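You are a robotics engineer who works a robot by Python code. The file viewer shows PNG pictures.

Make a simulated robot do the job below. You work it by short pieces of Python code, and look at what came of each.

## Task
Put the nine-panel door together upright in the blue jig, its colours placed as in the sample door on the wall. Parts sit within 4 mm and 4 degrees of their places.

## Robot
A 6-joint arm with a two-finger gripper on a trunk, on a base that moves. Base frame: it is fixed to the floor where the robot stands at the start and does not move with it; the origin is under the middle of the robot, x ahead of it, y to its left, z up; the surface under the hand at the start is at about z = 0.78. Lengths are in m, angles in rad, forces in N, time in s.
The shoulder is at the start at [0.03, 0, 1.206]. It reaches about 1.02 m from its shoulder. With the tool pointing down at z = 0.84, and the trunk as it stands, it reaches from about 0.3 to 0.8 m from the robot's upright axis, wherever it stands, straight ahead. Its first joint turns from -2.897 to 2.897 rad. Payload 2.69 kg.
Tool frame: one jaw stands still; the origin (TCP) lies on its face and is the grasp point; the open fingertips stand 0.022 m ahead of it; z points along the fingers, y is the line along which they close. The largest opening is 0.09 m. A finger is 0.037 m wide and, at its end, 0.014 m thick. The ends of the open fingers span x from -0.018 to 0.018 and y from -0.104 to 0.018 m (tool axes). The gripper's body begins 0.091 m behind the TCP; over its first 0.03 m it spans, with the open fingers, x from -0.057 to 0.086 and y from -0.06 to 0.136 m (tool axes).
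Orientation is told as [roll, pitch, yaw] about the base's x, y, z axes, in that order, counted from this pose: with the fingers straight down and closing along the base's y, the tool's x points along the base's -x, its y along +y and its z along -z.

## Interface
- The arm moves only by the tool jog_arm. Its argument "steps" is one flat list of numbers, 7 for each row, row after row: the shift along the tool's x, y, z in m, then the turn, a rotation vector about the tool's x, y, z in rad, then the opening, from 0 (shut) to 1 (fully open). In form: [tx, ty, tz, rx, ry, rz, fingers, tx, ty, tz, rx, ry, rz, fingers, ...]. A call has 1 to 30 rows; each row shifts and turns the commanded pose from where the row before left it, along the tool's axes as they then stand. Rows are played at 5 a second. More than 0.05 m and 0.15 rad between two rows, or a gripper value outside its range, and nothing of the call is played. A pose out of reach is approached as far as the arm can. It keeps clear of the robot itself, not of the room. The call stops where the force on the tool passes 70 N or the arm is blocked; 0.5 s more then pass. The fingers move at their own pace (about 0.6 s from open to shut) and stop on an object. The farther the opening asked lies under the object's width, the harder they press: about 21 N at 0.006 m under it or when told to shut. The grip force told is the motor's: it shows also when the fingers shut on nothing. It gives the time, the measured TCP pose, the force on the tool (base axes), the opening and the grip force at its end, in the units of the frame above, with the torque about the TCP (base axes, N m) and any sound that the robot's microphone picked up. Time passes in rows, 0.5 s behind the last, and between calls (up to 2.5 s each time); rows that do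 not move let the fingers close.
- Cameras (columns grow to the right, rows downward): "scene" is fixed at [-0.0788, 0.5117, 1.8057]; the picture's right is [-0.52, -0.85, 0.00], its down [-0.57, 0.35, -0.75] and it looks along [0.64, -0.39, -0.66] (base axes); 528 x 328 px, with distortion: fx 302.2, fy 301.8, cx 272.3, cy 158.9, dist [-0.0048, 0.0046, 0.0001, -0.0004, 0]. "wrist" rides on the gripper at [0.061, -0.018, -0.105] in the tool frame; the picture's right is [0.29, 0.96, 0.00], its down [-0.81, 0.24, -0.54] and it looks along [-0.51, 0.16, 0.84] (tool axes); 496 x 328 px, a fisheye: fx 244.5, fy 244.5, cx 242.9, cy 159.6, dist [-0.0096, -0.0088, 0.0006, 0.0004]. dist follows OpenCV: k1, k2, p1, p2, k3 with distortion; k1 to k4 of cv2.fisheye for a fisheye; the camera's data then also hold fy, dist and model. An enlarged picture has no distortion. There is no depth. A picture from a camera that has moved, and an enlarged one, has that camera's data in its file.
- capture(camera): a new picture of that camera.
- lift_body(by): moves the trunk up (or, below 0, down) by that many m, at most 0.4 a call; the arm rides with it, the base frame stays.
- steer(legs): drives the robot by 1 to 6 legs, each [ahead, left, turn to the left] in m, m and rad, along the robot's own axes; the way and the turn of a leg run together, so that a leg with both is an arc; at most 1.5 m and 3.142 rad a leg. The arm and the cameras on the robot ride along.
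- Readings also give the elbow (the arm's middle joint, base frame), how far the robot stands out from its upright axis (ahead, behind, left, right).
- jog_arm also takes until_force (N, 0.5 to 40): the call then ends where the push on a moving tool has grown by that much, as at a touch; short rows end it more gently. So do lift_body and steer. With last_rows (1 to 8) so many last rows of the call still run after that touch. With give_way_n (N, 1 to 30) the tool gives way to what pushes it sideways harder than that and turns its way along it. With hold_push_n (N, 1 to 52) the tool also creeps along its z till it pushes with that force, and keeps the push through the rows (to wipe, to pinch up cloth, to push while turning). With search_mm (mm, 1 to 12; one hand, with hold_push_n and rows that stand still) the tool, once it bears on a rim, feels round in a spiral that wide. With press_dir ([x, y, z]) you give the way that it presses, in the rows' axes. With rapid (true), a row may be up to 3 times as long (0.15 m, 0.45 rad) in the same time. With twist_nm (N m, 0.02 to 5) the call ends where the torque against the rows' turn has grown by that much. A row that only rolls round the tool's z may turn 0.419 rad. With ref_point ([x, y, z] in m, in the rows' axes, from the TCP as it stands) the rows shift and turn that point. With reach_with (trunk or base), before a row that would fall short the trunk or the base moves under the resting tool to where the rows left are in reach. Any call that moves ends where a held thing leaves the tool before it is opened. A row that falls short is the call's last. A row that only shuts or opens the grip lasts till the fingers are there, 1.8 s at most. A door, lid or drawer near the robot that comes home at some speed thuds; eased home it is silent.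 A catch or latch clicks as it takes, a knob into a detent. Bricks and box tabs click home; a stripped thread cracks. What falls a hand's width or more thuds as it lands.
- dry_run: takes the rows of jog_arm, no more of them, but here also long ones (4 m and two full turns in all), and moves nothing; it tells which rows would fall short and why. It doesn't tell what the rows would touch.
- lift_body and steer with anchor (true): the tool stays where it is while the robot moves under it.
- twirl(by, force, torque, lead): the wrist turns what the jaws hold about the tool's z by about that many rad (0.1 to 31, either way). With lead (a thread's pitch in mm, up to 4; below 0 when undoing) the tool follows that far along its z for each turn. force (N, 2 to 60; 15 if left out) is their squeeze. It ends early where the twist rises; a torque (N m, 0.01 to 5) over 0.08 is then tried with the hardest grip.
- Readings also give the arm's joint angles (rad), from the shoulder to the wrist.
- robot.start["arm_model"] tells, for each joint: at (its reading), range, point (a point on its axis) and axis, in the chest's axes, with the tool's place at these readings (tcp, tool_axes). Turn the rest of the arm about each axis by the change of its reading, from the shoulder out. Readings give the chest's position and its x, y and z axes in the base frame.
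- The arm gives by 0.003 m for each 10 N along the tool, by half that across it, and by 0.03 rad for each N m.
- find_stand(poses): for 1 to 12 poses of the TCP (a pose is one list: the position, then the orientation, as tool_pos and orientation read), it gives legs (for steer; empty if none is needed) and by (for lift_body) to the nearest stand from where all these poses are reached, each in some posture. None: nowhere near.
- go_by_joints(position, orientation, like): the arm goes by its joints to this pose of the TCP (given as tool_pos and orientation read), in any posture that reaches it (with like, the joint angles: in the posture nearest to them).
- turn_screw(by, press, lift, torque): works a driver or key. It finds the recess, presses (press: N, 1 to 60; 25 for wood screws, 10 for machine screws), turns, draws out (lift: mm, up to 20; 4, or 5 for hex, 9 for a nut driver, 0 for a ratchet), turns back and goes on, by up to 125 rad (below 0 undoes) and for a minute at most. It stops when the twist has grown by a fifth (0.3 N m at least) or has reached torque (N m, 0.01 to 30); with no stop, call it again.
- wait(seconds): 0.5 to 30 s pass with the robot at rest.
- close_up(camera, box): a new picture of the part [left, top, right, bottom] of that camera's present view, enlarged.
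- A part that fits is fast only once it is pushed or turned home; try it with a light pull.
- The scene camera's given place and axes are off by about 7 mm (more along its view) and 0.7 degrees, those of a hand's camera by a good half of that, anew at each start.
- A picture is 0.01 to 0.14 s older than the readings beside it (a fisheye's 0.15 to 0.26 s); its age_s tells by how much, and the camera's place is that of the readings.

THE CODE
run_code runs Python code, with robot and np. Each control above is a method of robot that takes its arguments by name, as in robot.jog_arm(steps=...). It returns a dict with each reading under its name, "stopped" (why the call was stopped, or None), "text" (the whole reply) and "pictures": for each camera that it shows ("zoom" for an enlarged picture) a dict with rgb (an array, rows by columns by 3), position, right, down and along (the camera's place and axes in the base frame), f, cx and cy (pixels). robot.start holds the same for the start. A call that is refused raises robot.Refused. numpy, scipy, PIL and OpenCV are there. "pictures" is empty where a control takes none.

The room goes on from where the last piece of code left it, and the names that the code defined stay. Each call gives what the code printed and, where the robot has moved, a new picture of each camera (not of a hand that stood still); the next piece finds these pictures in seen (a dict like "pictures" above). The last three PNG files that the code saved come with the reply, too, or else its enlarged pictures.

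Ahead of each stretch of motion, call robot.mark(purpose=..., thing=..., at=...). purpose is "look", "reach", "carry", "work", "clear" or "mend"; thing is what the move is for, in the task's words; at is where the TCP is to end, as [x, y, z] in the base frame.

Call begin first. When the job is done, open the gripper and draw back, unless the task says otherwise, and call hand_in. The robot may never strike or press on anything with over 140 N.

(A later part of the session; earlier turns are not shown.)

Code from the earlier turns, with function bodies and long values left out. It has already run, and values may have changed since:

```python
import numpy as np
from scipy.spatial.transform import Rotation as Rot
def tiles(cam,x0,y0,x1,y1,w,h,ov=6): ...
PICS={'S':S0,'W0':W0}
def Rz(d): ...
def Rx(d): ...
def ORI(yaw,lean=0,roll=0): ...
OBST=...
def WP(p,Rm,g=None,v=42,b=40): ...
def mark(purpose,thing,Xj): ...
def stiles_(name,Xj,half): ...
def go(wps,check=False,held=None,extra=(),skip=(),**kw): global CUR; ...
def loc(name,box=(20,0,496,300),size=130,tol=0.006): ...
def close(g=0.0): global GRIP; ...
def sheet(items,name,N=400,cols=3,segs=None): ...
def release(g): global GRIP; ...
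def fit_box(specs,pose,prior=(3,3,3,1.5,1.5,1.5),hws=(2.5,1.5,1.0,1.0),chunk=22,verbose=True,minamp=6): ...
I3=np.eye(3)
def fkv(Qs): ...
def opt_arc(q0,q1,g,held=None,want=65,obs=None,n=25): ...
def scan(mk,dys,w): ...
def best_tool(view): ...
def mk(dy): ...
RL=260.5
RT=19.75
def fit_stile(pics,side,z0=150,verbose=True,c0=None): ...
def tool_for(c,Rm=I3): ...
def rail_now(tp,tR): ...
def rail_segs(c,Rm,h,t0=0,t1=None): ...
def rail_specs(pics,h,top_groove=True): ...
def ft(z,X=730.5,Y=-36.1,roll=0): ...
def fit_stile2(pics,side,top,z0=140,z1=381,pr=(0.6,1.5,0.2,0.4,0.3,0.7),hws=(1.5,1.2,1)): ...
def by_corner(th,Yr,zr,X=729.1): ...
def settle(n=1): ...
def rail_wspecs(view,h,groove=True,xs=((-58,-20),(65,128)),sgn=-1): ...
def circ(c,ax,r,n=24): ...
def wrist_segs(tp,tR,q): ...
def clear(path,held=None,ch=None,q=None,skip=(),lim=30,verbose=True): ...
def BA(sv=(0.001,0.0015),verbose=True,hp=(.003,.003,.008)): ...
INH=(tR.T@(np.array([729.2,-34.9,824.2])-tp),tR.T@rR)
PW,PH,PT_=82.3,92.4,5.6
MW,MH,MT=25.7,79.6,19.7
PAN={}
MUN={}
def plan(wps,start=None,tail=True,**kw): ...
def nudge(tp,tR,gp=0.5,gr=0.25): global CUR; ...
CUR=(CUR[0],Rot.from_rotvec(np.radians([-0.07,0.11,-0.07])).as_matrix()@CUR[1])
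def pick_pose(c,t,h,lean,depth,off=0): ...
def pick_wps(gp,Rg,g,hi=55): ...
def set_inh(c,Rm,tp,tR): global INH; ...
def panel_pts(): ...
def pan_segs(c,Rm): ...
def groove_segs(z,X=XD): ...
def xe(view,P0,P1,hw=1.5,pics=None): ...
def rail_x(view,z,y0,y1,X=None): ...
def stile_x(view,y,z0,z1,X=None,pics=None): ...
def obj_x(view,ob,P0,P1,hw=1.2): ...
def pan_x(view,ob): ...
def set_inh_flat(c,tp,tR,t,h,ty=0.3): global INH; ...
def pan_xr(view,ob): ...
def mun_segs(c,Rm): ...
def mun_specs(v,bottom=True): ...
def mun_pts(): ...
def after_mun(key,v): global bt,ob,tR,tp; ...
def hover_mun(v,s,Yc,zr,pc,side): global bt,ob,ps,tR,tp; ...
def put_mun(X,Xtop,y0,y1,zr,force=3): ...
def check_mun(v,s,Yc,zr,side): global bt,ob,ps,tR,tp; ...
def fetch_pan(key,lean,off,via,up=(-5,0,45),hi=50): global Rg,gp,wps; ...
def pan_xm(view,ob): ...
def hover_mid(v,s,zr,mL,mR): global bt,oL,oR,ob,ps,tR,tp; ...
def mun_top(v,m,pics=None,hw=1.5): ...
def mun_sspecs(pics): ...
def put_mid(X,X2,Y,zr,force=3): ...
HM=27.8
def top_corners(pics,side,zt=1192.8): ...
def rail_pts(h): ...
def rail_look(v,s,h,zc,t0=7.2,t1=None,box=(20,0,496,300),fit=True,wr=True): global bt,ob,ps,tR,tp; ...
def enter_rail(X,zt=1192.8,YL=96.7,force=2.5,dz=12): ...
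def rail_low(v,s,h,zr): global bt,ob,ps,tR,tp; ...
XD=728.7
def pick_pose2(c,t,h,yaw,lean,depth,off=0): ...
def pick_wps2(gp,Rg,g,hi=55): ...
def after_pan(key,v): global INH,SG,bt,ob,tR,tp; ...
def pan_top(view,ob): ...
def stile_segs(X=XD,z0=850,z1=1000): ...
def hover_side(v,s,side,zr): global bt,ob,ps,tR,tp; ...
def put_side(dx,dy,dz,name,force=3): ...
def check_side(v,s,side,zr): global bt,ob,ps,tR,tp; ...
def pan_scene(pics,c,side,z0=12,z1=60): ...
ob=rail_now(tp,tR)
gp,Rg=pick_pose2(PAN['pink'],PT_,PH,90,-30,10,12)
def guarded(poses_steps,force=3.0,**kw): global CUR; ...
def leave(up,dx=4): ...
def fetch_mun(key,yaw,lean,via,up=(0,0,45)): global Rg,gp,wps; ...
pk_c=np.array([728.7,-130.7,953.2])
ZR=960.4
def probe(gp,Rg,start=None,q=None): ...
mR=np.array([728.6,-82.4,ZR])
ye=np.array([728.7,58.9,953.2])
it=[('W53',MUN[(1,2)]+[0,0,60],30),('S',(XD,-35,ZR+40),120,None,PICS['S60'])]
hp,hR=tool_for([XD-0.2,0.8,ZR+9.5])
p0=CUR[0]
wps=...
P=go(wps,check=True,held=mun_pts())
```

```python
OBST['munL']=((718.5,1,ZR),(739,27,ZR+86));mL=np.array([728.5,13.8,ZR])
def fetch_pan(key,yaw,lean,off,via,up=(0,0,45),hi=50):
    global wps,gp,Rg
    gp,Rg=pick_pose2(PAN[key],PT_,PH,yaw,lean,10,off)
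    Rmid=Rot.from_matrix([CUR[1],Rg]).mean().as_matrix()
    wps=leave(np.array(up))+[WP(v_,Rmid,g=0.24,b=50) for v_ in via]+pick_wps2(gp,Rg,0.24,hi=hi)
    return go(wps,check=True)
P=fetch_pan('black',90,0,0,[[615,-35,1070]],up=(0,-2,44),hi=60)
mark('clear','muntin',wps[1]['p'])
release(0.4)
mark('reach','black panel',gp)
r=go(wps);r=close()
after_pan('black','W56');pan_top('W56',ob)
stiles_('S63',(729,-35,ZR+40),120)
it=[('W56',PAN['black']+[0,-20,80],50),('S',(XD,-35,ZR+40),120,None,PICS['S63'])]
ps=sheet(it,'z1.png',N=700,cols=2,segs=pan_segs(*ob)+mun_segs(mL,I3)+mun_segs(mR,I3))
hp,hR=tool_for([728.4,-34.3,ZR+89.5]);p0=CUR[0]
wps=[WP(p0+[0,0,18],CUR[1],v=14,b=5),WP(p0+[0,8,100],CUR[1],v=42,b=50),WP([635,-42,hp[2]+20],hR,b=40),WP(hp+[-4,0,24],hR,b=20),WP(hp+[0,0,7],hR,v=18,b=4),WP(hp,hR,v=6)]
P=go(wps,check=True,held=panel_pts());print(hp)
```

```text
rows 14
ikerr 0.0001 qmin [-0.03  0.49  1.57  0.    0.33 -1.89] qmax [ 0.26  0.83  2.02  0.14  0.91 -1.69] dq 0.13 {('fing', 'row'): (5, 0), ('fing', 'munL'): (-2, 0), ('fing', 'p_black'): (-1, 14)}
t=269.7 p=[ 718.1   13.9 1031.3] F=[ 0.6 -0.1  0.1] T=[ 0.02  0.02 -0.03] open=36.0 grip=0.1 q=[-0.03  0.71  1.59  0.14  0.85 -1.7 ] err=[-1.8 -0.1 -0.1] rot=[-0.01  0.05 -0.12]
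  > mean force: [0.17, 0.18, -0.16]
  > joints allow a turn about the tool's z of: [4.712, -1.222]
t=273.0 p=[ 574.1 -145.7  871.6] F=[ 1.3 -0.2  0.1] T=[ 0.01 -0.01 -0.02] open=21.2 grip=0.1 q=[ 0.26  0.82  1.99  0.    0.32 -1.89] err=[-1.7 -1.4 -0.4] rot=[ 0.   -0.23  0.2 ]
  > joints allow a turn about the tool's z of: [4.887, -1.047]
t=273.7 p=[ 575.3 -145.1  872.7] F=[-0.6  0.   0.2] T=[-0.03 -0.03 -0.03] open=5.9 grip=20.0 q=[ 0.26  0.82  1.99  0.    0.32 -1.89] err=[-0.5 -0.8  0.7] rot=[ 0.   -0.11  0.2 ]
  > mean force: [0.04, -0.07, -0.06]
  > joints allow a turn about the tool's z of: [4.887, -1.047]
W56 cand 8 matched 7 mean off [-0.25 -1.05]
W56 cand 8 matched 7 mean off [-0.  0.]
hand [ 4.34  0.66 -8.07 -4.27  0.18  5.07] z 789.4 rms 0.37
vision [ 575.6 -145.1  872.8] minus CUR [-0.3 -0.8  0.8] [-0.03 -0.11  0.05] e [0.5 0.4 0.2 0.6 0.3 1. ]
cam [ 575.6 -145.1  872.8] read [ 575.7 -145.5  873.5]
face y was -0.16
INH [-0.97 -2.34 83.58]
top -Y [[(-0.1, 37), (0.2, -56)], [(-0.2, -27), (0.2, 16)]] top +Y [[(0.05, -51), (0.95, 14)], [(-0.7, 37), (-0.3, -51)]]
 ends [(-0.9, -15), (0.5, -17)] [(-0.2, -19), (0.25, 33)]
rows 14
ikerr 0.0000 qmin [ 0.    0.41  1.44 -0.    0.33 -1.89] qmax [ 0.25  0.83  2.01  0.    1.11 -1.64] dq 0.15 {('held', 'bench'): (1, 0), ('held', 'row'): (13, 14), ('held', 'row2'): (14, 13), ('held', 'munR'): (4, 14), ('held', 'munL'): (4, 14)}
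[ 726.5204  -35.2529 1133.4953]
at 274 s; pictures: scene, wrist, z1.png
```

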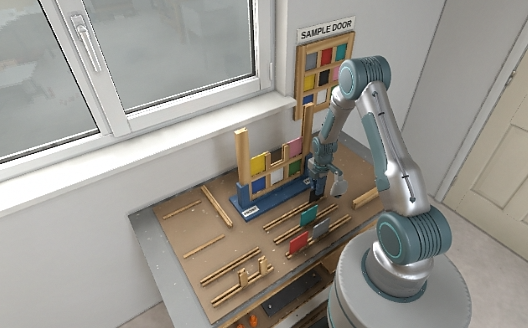

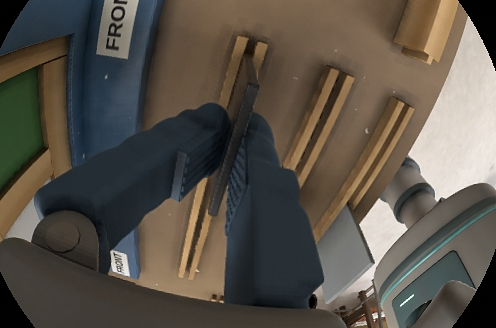

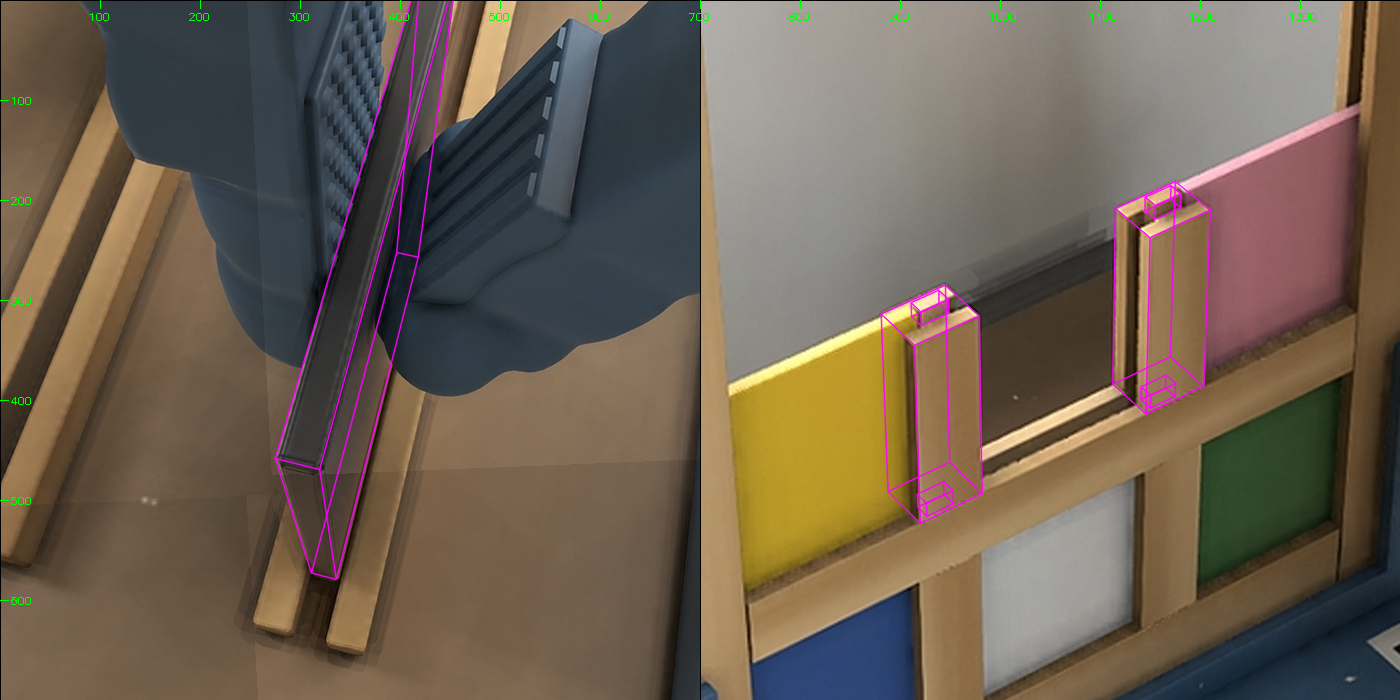

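```python
mark('carry','black panel',hp+[0,0,-97])
r=go(wps)
hover_mid('W57','S64',ZR,mL,mR)
mun_top('W57',mR)
for m in (mL,mR):
    o=fit_box(mun_sspecs(PICS['S63']),(m,I3),prior=(0.5,1.5,0.05,0.1,0.5,0.5),hws=(1.5,1,1),chunk=20,verbose=False);print((o[0]+o[1]@[0,0,MH]).round(2))
for y0,y1 in ((-68,-58),(-58,-45)): print([xe('W57',(XD+x,y0,ZR),(XD+x,y1,ZR)) for x in (3.65,RT/2)])
```

```text
t=276.7 p=[ 726.3  -34.7 1133.1] F=[-0.1  0.  -0.2] T=[-0.   -0.05  0.04] open=5.9 grip=20.3 q=[ 0.01  0.6   1.47  0.    1.07 -1.64] err=[-0.2  0.5 -0.4] rot=[ 0.13 -0.03 -0.09]
  > joints allow a turn about the tool's z of: [4.538, -1.222]
W57 cand 22 matched 21 mean off [ 2.35 -0.92]
W57 cand 23 matched 22 mean off [-0.03  0.02]
hand [ 4.33  0.68 -8.06 -4.27  0.21  5.13] z 789.39 rms 0.37
vision [ 726.6  -34.9 1135.8] minus CUR [0.1 0.4 2.3] [ 0.03  0.04 -0.16] e [-0.3  0.9  2.4  0.3  2.   1.7]
cam [ 726.6  -34.9 1135.8] read [ 726.7  -35.1 1133.9]
panel [ 728.42  -33.9  1052.24] [ 0.03  0.04 -0.16]
near edge low (-0.1, -21) high (0.05, -26) top near (0.15, -62) top far (-0.1, -65) (-0.35, -56)
 ends [(0.15, 16), (0.55, -20), (0.9, 16)] [(-0.2, -21), (0.25, 42), (0.75, -7)]
muntin top [728.6 -82.4] [(-0.5, 34), (1.1, -27)] [[(0.0, 19)], [(0.0, 54)], [(-0.15, -39)], [(-0.15, -18)]]
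[ 728.64   13.92 1040.  ]
[ 728.57  -82.43 1040.  ]
[None, (1.15, -66)]
[(-0.3, 74), (1.15, -64)]
at 277 s; pictures: scene, wrist, z1.png, z2.png
```

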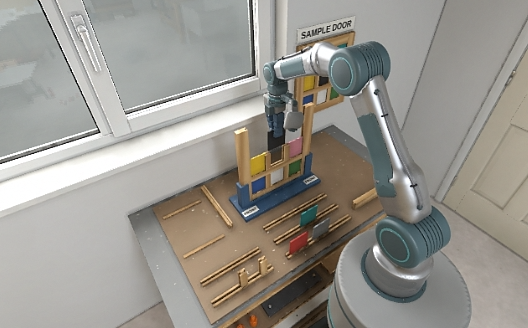

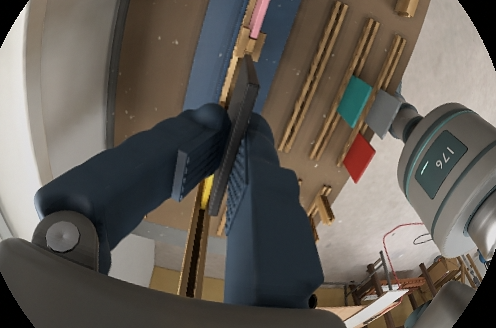

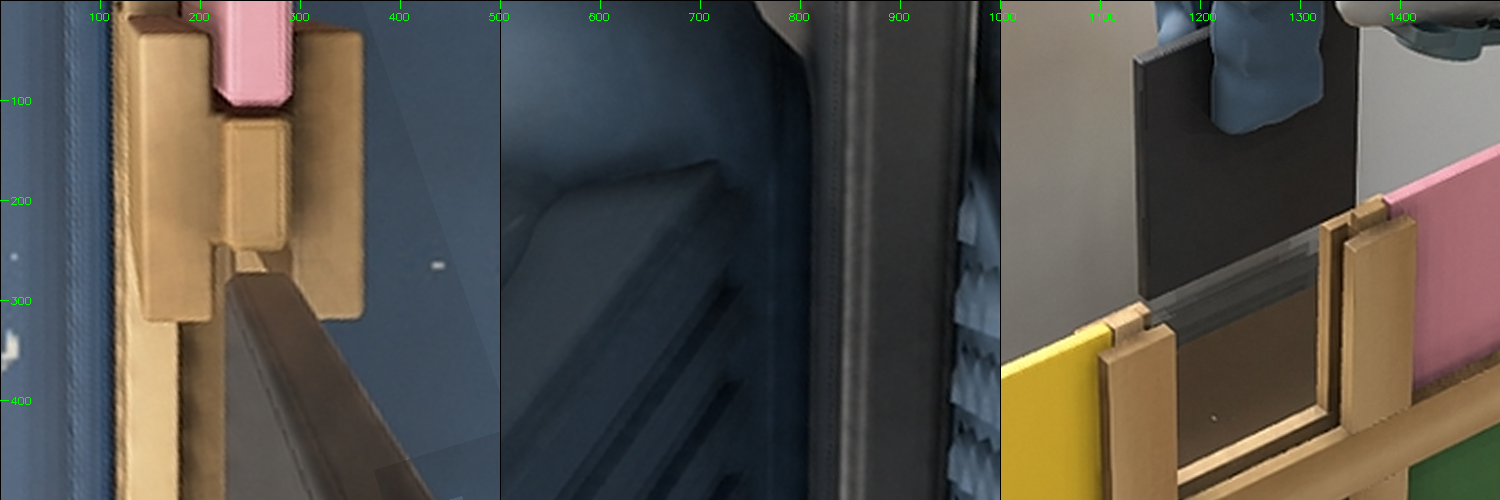

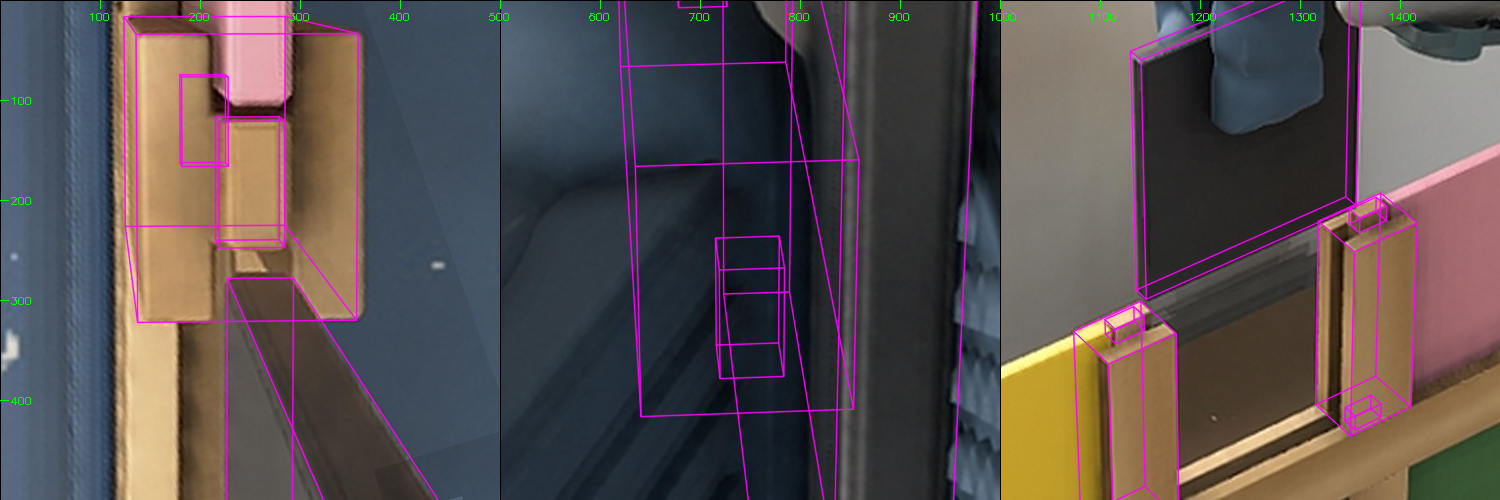

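```python
ob=(np.array([728.4,-34.25,1051.0]),ob[1])
r=put_mid(728.25,728.5,-34.25,ZR,force=3.5)
tp,tR=loc('W58');bt=best_tool('W58');ob=rail_now(*bt);print('panel',ob[0].round(2),np.degrees(Rot.from_matrix(ob[1]).as_rotvec()).round(2))
stiles_('S65',(729,-35,ZR+50),90)
it=[('W58',mR+[0,6,83],22,(0,-1,0)),('W58',mL+[0,-6,83],22,(0,-1,0)),('S',(XD,-35,ZR+50),80,None,PICS['S65'])]
ps=sheet(it,'z1.png',N=500)
PICS['S66']=tiles('scene',190,175,245,235,44,30)
cm=np.array([797.5,235.1,789.6]);Rm_=Rz(-90)
it=[('S',cm+Rm_@[0,-115,14],35,None,PICS['S66']),('S',cm+[0,0,14],150,None,PICS['S66']),('S',cm+Rm_@[0,115,14],35,None,PICS['S66'])]
ps=sheet(it,'z2.png',N=500,segs=rail_segs(cm,Rm_,HM,7.2,HM-7.2))
```

```text
row 29 of 29 t 0.38
t=283.0 p=[ 726.   -34.8 1035.1] F=[0.3 1.2 1.2] T=[ 0.04 -0.07  0.  ] open=5.9 grip=20.3 q=[ 0.01  0.72  1.54  0.    0.88 -1.64] err=[-0.5  0.4 -0.4] rot=[-0.01 -0.16 -0.25]
  STOPPED: stopped in row 29: the force on the tool changed by as much as was asked; the commanded pose now lies on the row's line, as far along as the tool got
  > joints allow a turn about the tool's z of: [4.538, -1.222]
  > stopped in row 29: the force on the tool changed by as much as was asked; the commanded pose now lies on the row's line, as far along as the tool got
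W58 cand 22 matched 20 mean off [ 0.66 -1.55]
W58 cand 21 matched 20 mean off [-0.01  0.03]
hand [ 4.33  0.69 -8.04 -4.3   0.22  5.13] z 789.36 rms 0.37
vision [ 726.2  -35.  1036.4] minus CUR [-0.3  0.2  0.9] [-0.   -0.08 -0.13] e [-0.5  0.8  0.4  1.3  0.1  0.2]
cam [ 726.2  -35.  1036.4] read [ 726.4  -35.2 1035.9]
panel [728.44 -34.22 952.58] [-0.04 -0.16 -0.03]
at 283 s; pictures: scene, wrist, z1.png, z2.png
```

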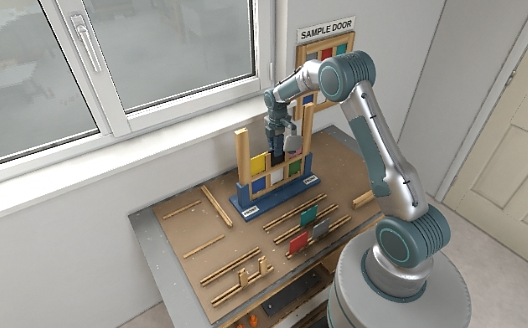

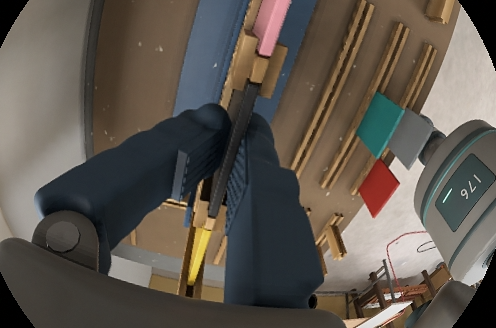

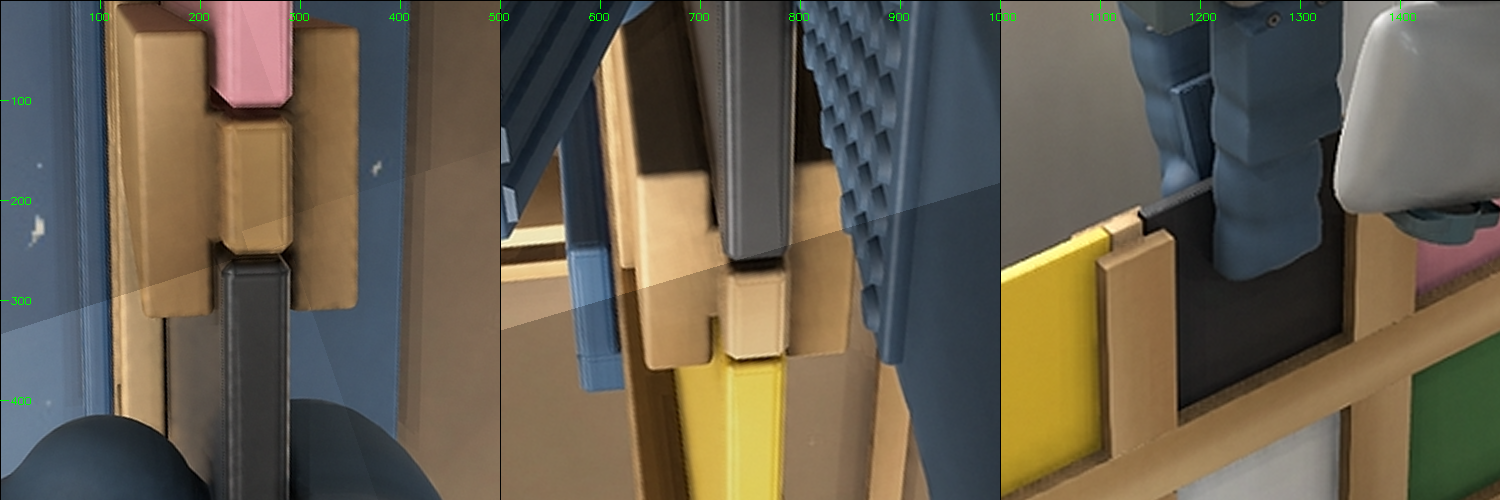

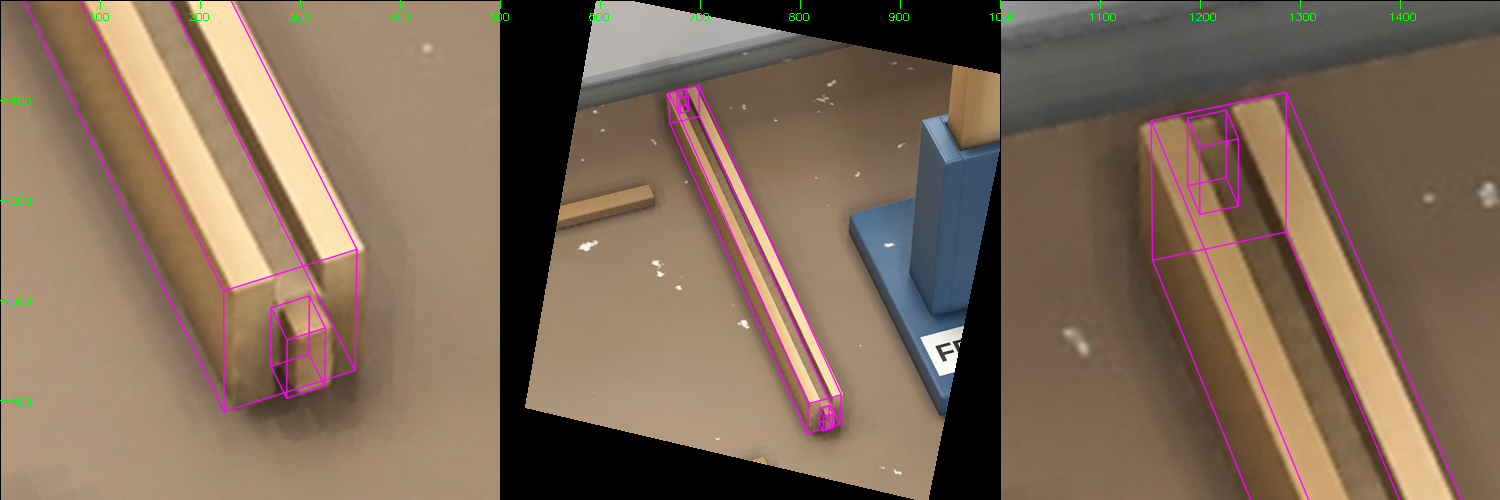

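```python
a,l=RT/2,RL/2;pc=PICS['S66']
sp_=[('S',pc,(-a,-l+3,0),(-a,l-3,0)),('S',pc,(-a,-l+3,HM),(-a,l-3,HM)),('S',pc,(a,-l+3,HM),(a,l-3,HM)),('S',pc,(-a,l,2),(-a,l,HM-2)),('S',pc,(a,-l,2),(a,-l,HM-2))]
sp_+=[('S',pc,(x0,y,HM),(x1,y,HM)) for y in (-l,l) for x0,x1 in ((-a+1,-4.5),(4.5,a-1))]
midL=fit_box(sp_,(cm+[0,0.4,0],Rz(-89.5)),prior=(2,2,0.1,0.05,0.05,0.5),hws=(1.5,1.2,1,1))
print(midL[0],np.degrees(Rot.from_matrix(midL[1]).as_rotvec()))
ps=sheet([('S',cm+Rm_@[0,-115,14],35,None,pc),('S',cm+Rm_@[0,115,14],35,None,pc)],'z1.png',N=500,cols=2,segs=rail_segs(*midL,HM,7.2,HM-7.2))
yaw=np.degrees(Rot.from_matrix(midL[1]).as_rotvec())[2]+90
Rg=ORI(yaw);ny=Rg[:,1]
gp=midL[0]+ny*(RT/2-0.6);gp[2]=815.3;print(gp)
OBST['door']=((718,-167,807),(740,96,ZR+86))
for k in ('row','row2','munL','munR'): OBST.pop(k,None)
wps=leave(np.array([0,0,44]))+[WP([590,0,1080],ORI(84),g=0.38,b=60),WP([570,200,1020],ORI(50),b=70),WP([720,285,930],ORI(yaw+8),b=50),
     WP(gp+ny*6+[0,0,50],Rg,b=25,v=38),WP(gp+ny*3.5+[0,0,9],Rg,v=22,b=5),WP(gp,Rg,v=6)]
P=go(wps,check=True);Q=clear(P,lim=60)
for x,q in zip(P,Q): print(x[0].round(0),round(x[2],2),q.round(2))
```

```text
shift [-0.37 -0.03 -0.  ] +- [0.15 0.05 0.1 ] rot [-0.02 -0.01  0.16] +- [0.05 0.04 0.03]
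 res {0: (12, -0.1), 1: (12, -0.01), 2: (12, 0.12), 3: (1, -0.02), 4: (1, 0.04), 5: (1, -0.02), 6: (1, -0.07), 7: (1, 0.03), 8: (1, 0.03)}
[797.1337 235.474  789.5952] [ -0.0049  -0.0221 -89.3377]
[797.0265 244.7484 815.3   ]
rows 22
ikerr 0.0001 qmin [-0.49  0.41  0.89 -0.    0.65 -1.65] qmax [0.01 1.35 2.03 0.   0.94 0.33] dq 0.2 {('fing', 'door'): (-6, 0), ('fing', 'midL'): (3, 22), ('body', 'postL'): (27, 21), ('fing', 'jigbase'): (19, 22), ('fore', 'stileL'): (27, 22)}
ikerr 0.0001 qmin [-0.49  0.41  0.89 -0.    0.65 -1.65] qmax [0.01 1.35 2.03 0.   0.94 0.33] dq 0.2 {('cam', 'stileR'): (45, 0), ('fing', 'door'): (-6, 0), ('body', 'stileL'): (38, 21), ('body', 'postL'): (27, 21), ('fing', 'postL'): (49, 21), ('fore', 'stileL'): (27, 22), ('cam', 'postL'): (52, 22), ('fing', 'jigbase'): (19, 22), ('fing', 'midL'): (3, 22), ('fing', 'bench'): (32, 22), ('neck', 'postL'): (55, 22), ('neck', 'stileL'): (60, 22)}
[ 727.  -35. 1035.] 0.0 [ 0.01  0.73  1.53 -0.    0.88 -1.65]
[ 722.  -35. 1044.] 0.0 [ 0.01  0.71  1.54 -0.    0.89 -1.65]
[ 720.  -35. 1071.] 0.0 [ 0.01  0.67  1.54 -0.    0.94 -1.64]
[ 685.  -25. 1080.] 0.11 [-0.    0.58  1.67  0.    0.89 -1.6 ]
[ 645.  -15. 1080.] 0.22 [-0.02  0.5   1.82  0.    0.82 -1.55]
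[ 608.    5. 1077.] 0.32 [-0.06  0.43  1.95  0.    0.76 -1.46]
[ 588.   40. 1068.] 0.38 [-0.13  0.41  2.02  0.    0.72 -1.28]
[ 582.   79. 1056.] 0.38 [-0.22  0.43  2.03  0.    0.69 -1.08]
[ 578.  119. 1044.] 0.38 [-0.3   0.46  2.02  0.    0.66 -0.88]
[ 576.  159. 1031.] 0.38 [-0.38  0.5   2.    0.    0.65 -0.67]
[ 585.  192. 1017.] 0.38 [-0.44  0.56  1.94  0.    0.65 -0.48]
[ 603.  217. 1001.] 0.38 [-0.47  0.63  1.85  0.    0.66 -0.32]
[630. 234. 984.] 0.38 [-0.48  0.71  1.74  0.    0.68 -0.17]
[658. 250. 967.] 0.38 [-0.48  0.8   1.62  0.    0.72 -0.03]
[686. 266. 951.] 0.38 [-0.49  0.89  1.49  0.    0.76  0.11]
[717. 276. 930.] 0.38 [-0.48  0.99  1.34  0.    0.81  0.23]
[748. 272. 906.] 0.38 [-0.46  1.09  1.2   0.    0.86  0.29]
[776. 260. 883.] 0.38 [-0.43  1.18  1.06  0.    0.9   0.31]
[795. 251. 858.] 0.38 [-0.41  1.27  0.95  0.    0.93  0.33]
[797. 249. 835.] 0.38 [-0.4   1.32  0.91  0.    0.92  0.33]
[797. 247. 820.] 0.38 [-0.4   1.34  0.89  0.    0.9   0.33]
[797. 245. 816.] 0.38 [-0.4   1.35  0.89  0.    0.9   0.32]
[797. 245. 815.] 0.38 [-0.4   1.35  0.89  0.    0.9   0.32]
at 283 s; pictures: z1.png
```

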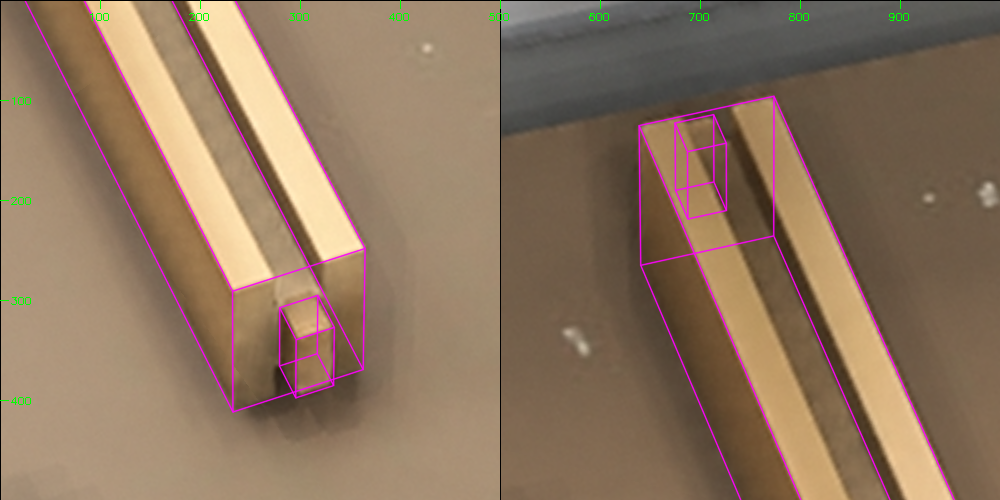

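```python
gp[2]=815.7
wps[-3:]=[WP(gp+ny*6+[0,0,50],Rg,b=25,v=38),WP(gp+ny*3.5+[0,0,10],Rg,v=20,b=5),WP(gp,Rg,v=5)]
mark('clear','black panel',wps[1]['p'])
release(0.24)
mark('reach','mid rail',gp)
r=go(wps);r=close()
tp,tR=loc('W59');bt=best_tool('W59');print((bt[0]-CUR[0]).round(2),np.degrees(Rot.from_matrix(bt[1]@CUR[1].T).as_rotvec()).round(2))
PICS['S67']=tiles('scene',190,175,245,235,44,30)
o0=(midL[0],midL[1]@Rz(180))
sp_=rail_wspecs('W59',HM,xs=((-75,-20),(65,128)))+[('W59',None,(x0,-l,HM),(x1,-l,HM)) for x0,x1 in ((-a+1,-4.5),(4.5,a-1))]
ob=fit_box(sp_,o0,prior=(0.7,1,0.3,0.15,0.4,0.3),hws=(1.5,1,1))
set_inh(*ob,tp,tR);print(np.degrees(Rot.from_matrix(INH[1].T@ORI(-90).T).as_rotvec()).round(2),'face y',(INH[0]+INH[1]@[a,0,15]).round(2))
nudge(*bt,0.7,0.3)
it=[('W59',midL[0]+midL[1]@[0,-35,28],45),('W59',midL[0]+midL[1]@[0,110,28],35),('S',midL[0]+[0,0,14],150,None,PICS['S67'])]
ps=sheet(it,'z1.png',N=500,segs=rail_segs(*ob,HM,7.2,HM-7.2))
```

```text
t=283.8 p=[ 725.6  -35.3 1034.7] F=[0.  0.  0.3] T=[ 0.01 -0.01  0.  ] open=22.2 grip=0.1 q=[ 0.01  0.72  1.55  0.    0.88 -1.64] err=[-1.  -0.1 -0.8] rot=[-0.01 -0.04 -0.25]
  > mean force: [0.01, 0.14, 0.68]
  > joints allow a turn about the tool's z of: [4.538, -1.222]
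t=289.3 p=[796.3 246.  816. ] F=[ 0.   0.7 -0.1] T=[ 0.02 -0.02  0.01] open=33.4 grip=0.1 q=[-0.4   1.33  0.92  0.    0.88  0.32] err=[-0.7  1.3  0.3] rot=[-0.    0.11  0.21]
  > joints allow a turn about the tool's z of: [2.618, -3.316]
t=290.1 p=[797.2 244.8 816.5] F=[-0.1  0.4 -0.2] T=[-0.   -0.03  0.02] open=19.2 grip=20.6 q=[-0.4   1.33  0.92  0.    0.89  0.32] err=[0.2 0.1 0.8] rot=[-0.06  0.11  0.21]
  > mean force: [0.11, -0.11, 0.12]
  > joints allow a turn about the tool's z of: [2.618, -3.316]
W59 cand 5 matched 5 mean off [-0.49  0.58]
W59 cand 5 matched 5 mean off [-0.02 -0.01]
hand [ 4.32  0.68 -8.06 -4.32  0.2   5.17] z 789.35 rms 0.37
vision [796.4 244.3 817. ] minus CUR [-0.6 -0.5  1.3] [0.01 0.15 0.08] e [-0.2 -0.6  0.7 -0.6 -1.6 -0.5]
cam [796.4 244.3 817. ] read [796.8 244.5 817.3]
[-0.4  -0.36  1.48] [-0.03  0.13  0.15]
shift [ 0.09 -0.33 -0.09] +- [0.6  0.09 0.26] rot [-0.   -0.02  0.06] +- [0.15 0.2  0.03]
 res {0: (3, 0.0), 1: (3, -0.05), 2: (3, 0.1), 3: (3, -0.05), 4: (3, -0.0), 5: (3, -0.05), 6: (3, 0.1), 7: (3, -0.05), 8: (1, -0.03), 9: (1, 0.02)}
INH [-0.77 -9.15 27.54]
[ 0.18 -0.03  0.02] face y [-0.73  0.73 12.54]
at 290 s; pictures: scene, wrist, z1.png
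```

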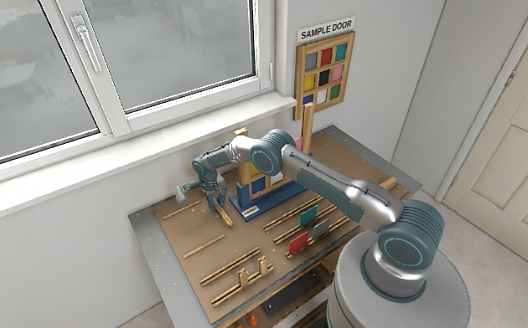

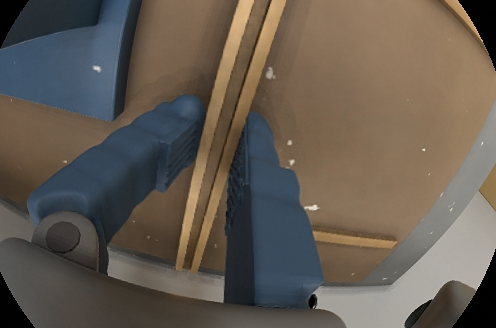

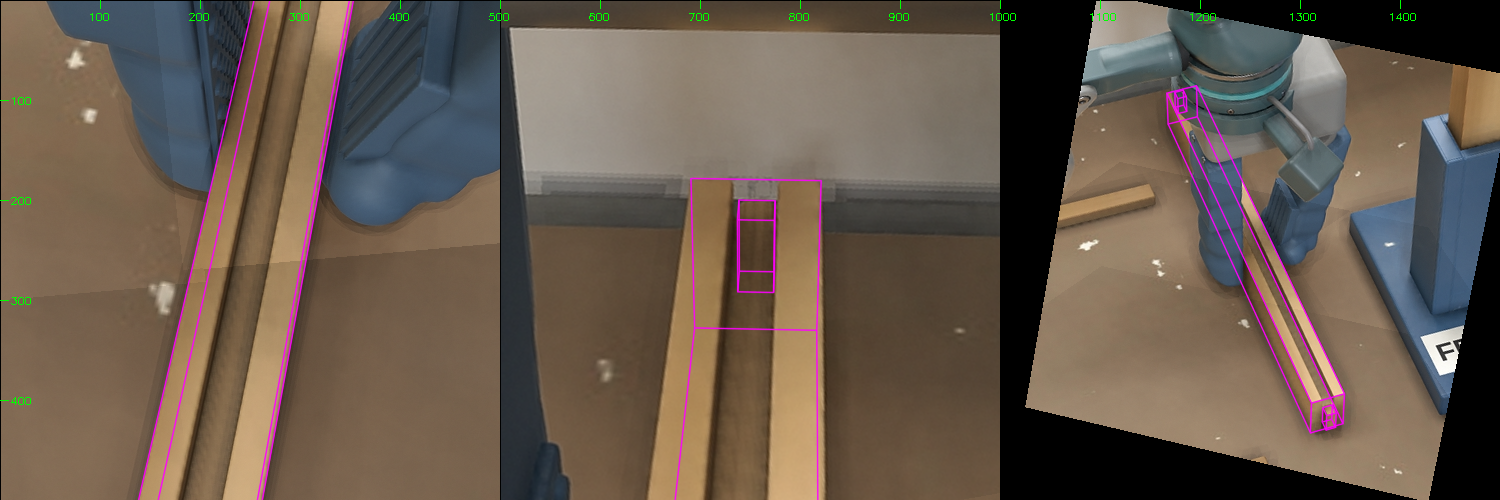

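```python
del OBST['midL']
hp,hR=tool_for([729.2,-36.4,1203.5],Rx(-2.5));p0=CUR[0];print(hp)
wps=[WP(p0+[0,0,16],CUR[1],v=14,b=5),WP(p0+[-25,15,110],ORI(-3),v=42,b=50),WP([745,272,1110],ORI(-32),b=60),WP([738,235,1275],ORI(-66),b=55),WP(hp+[0,12,34],hR,b=28),WP(hp+[0,0,7],hR,v=16,b=4),WP(hp,hR,v=5)]
P=go(wps,check=True,held=rail_pts(HM));Q=clear(P,held=rail_pts(HM),lim=55)
for x,q in zip(P,Q): print(x[0].round(0),q.round(2))
```

```text
[ 738.3387  -34.5137 1230.9897]
rows 23
ikerr 0.0001 qmin [-0.45  0.55  0.9  -0.04  0.9   0.32] qmax [-0.    1.34  1.26  0.    1.47  1.54] dq 0.13 {('body', 'postL'): (27, 1), ('fing', 'jigbase'): (18, 0), ('fore', 'stileL'): (28, 1), ('held', 'bench'): (0, 0), ('held', 'stileL'): (5, 23), ('held', 'stileR'): (16, 23)}
ikerr 0.0001 qmin [-0.45  0.55  0.9  -0.04  0.9   0.32] qmax [-0.    1.34  1.26  0.    1.47  1.54] dq 0.13 {('body', 'postL'): (27, 1), ('body', 'stileL'): (38, 1), ('cam', 'postL'): (51, 0), ('fing', 'postL'): (48, 2), ('fing', 'jigbase'): (18, 0), ('fing', 'bench'): (33, 0), ('fore', 'stileL'): (28, 1), ('held', 'jigbase'): (53, 1), ('held', 'bench'): (0, 0), ('held', 'stileL'): (5, 23), ('held', 'stileR'): (16, 23)}
[797. 244. 817.] [-0.39  1.34  0.9   0.    0.9   0.32]
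[797. 244. 827.] [-0.39  1.32  0.92  0.    0.9   0.32]
[793. 247. 848.] [-0.4   1.27  0.97  0.    0.9   0.33]
[783. 253. 885.] [-0.41  1.18  1.05  0.    0.91  0.37]
[774. 258. 925.] [-0.42  1.1   1.11  0.    0.93  0.43]
[766. 262. 964.] [-0.43  1.02  1.15  0.    0.97  0.53]
[ 760.  265. 1005.] [-0.44  0.96  1.17  0.    1.02  0.64]
[ 754.  268. 1045.] [-0.44  0.89  1.17  0.    1.07  0.76]
[ 749.  269. 1085.] [-0.45  0.84  1.17  0.    1.13  0.88]
[ 745.  266. 1126.] [-0.45  0.79  1.15  0.    1.2   1.01]
[ 743.  260. 1164.] [-0.44  0.75  1.12  0.    1.27  1.13]
[ 741.  252. 1200.] [-0.43  0.72  1.08  0.    1.34  1.25]
[ 740.  243. 1236.] [-0.42  0.69  1.03  0.    1.42  1.37]
[ 738.  220. 1265.] [-0.39  0.66  1.01 -0.    1.47  1.47]
[ 738.  180. 1273.] [-0.33  0.62  1.05 -0.01  1.46  1.51]
[ 738.  139. 1271.] [-0.27  0.59  1.11 -0.01  1.44  1.52]
[ 738.   99. 1270.] [-0.21  0.57  1.15 -0.02  1.42  1.52]
[ 738.   58. 1268.] [-0.15  0.56  1.17 -0.03  1.41  1.53]
[ 738.   17. 1267.] [-0.08  0.55  1.19 -0.03  1.4   1.53]
[ 738.  -18. 1261.] [-0.03  0.56  1.2  -0.04  1.38  1.54]
[ 738.  -30. 1247.] [-0.01  0.56  1.23 -0.04  1.35  1.53]
[ 738.  -34. 1235.] [-0.    0.57  1.25 -0.04  1.32  1.52]
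[ 738.  -35. 1231.] [-0.    0.57  1.26 -0.04  1.31  1.52]
[ 738.  -35. 1231.] [-0.    0.57  1.26 -0.04  1.31  1.52]
at 290 s; pictures: none, as the robot has not moved
```

```python
mark('carry','mid rail',hp+[0,2,-163])
r=go(wps)
rail_look('W60','S68',HM,1203)
for s_ in 'LR': top_corners(PICS['S68'],s_)
for s_ in 'LR': top_corners(PICS['S45'],s_)
```

```text
t=295.7 p=[ 736.3  -33.4 1231. ] F=[ 1.  -1.  -0.2] T=[ 0.02 -0.02 -0.04] open=19.2 grip=21.0 q=[-0.01  0.55  1.29 -0.04  1.29  1.53] err=[-2.   1.1  0. ] rot=[ 0.2  -0.37  0.22]
  > joints allow a turn about the tool's z of: [1.396, -4.538]
W60 cand 20 matched 19 mean off [-0.65  1.83]
W60 cand 20 matched 20 mean off [0.1  0.01]
hand [ 4.32  0.71 -8.01 -4.34  0.19  5.18] z 789.32 rms 0.37
vision [ 736.4  -33.6 1231.6] minus CUR [-2.   0.9  0.6] [ 0.13 -0.39  0.13] e [ 0.4 -1.5  0.7 -0.8 -0.2 -2.2]
cam [ 736.4  -33.6 1231.6] read [ 736.   -33.  1231.8]
from the hand [ 727.23  -35.12 1204.12] [-2.33 -0.38  0.17]
shift [-0.17  0.65 -1.09] +- [0.47 0.37 0.37] rot [-0.12 -0.01 -0.13] +- [0.1  0.15 0.1 ]
 res {0: (2, -0.01), 1: (2, -0.08), 2: (2, -0.01), 3: (2, 0.07), 4: (1, 0.11), 5: (1, -0.05)}
scene [ 727.06  -34.46 1203.04] [-2.46 -0.39  0.04] L [ 727.     95.67 1197.46] R [ 727.13 -164.59 1208.62]
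L X [[(0.7, 53)], [(0.15, -61), (1.65, 12)]] Y inner/outer [[(0.5, 26), (1.65, -8)], [(0.55, -79), (1.75, 12)]]
R X [[(0.45, 26)], [(-0.3, -60), (1.35, 16)]] Y inner/outer [[(-0.9, 7), (0.55, -14)], [(-1.35, -17), (0.1, 60)]]
L X [[(0.15, 51), (1.8, -6)], [(-0.4, -58), (1.1, 12)]] Y inner/outer [[(0.65, 25), (1.8, -12)], [(0.8, -72), (2.0, 11)]]
R X [[(0.3, 25)], [(-0.4, -57), (1.2, 15)]] Y inner/outer [[(-0.8, 7), (0.7, -12)], [(-1.25, -17), (0.2, 58)]]
at 296 s; pictures: scene, wrist, z1.png, z2.png
```

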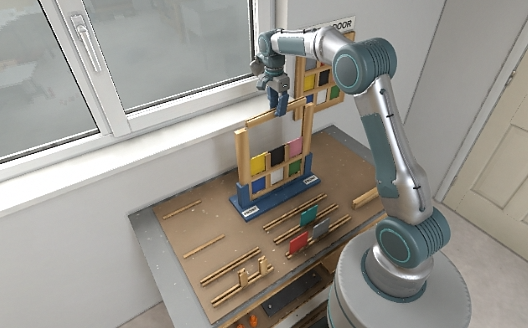

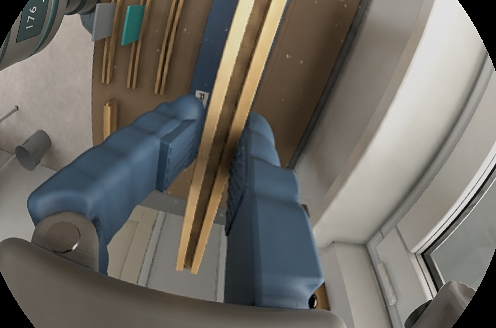

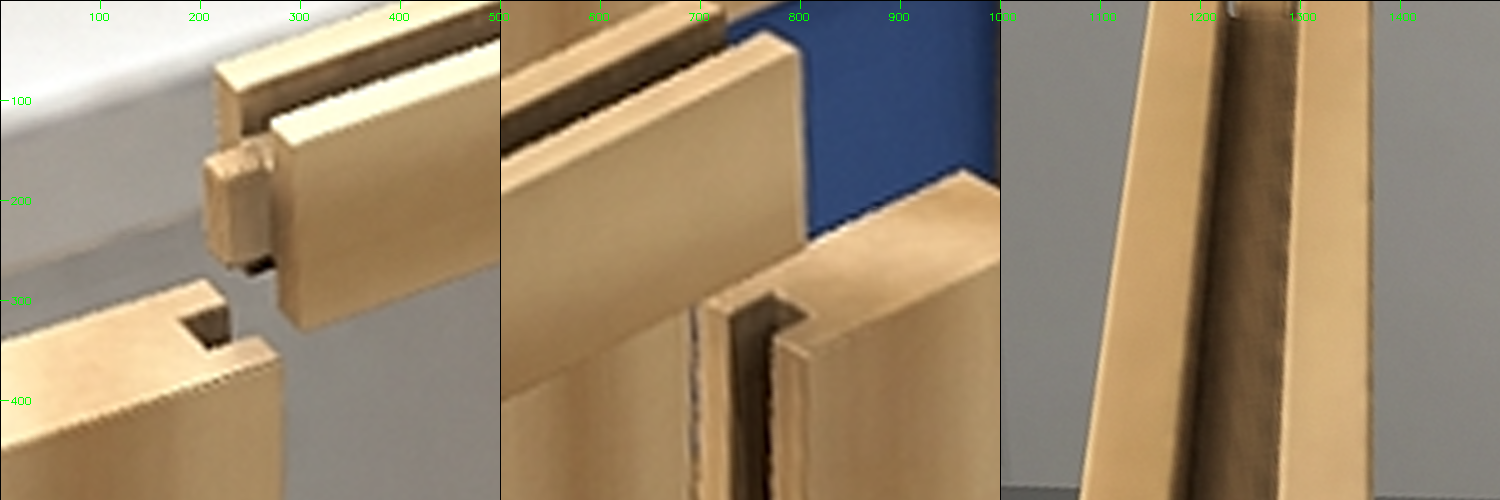

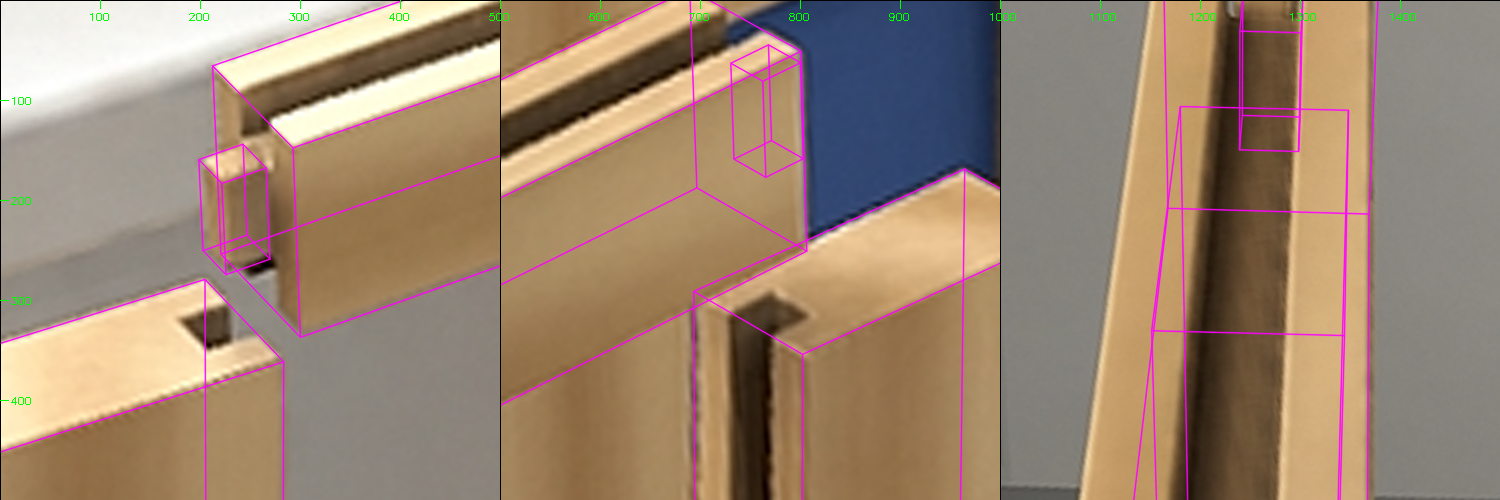

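```python
ob=(np.array([727.35,-34.8,1203.3]),ob[1])
r=enter_rail(729.2,YL=96.7)
rail_look('W61','S69',HM,1195)
```

```text
t=298.8 p=[ 738.2  -35.1 1207.6] F=[ 0.2  0.3 -0.1] T=[-0.04  0.01 -0.04] open=19.2 grip=21.2 q=[0.01 0.58 1.31 0.   1.26 1.5 ] err=[-2.1  0.3 -0.8] rot=[ 0.2  -0.13 -0.16]
  > joints allow a turn about the tool's z of: [1.396, -4.363]
W61 cand 20 matched 18 mean off [-0.81  1.79]
W61 cand 20 matched 20 mean off [0.07 0.14]
hand [ 4.37  0.69 -8.05 -4.46  0.11  5.1 ] z 789.36 rms 0.38
vision [ 738.4  -35.2 1208.8] minus CUR [-2.   0.2  0.4] [-0.07  0.05 -0.14] e [ 1.4  1.6 -1.3 -5.4  1.4  0.4]
cam [ 738.4  -35.2 1208.8] read [ 737.9  -34.7 1208.4]
from the hand [ 728.83  -35.56 1181.1 ] [ 0.02  0.35 -0.18]
shift [ 0.04 -0.03 -0.5 ] +- [0.47 0.37 0.38] rot [ 0.19 -0.    0.06] +- [0.09 0.15 0.1 ]
 res {0: (2, 0.32), 1: (2, -0.09), 2: (2, -0.03), 3: (2, 0.08), 4: (1, -0.04), 5: (1, 0.05)}
scene [ 728.87  -35.59 1180.61] [ 0.22  0.35 -0.12] L [ 729.14   94.66 1181.1 ] R [ 728.59 -165.84 1180.11]
at 299 s; pictures: scene, wrist, z1.png, z2.png
```

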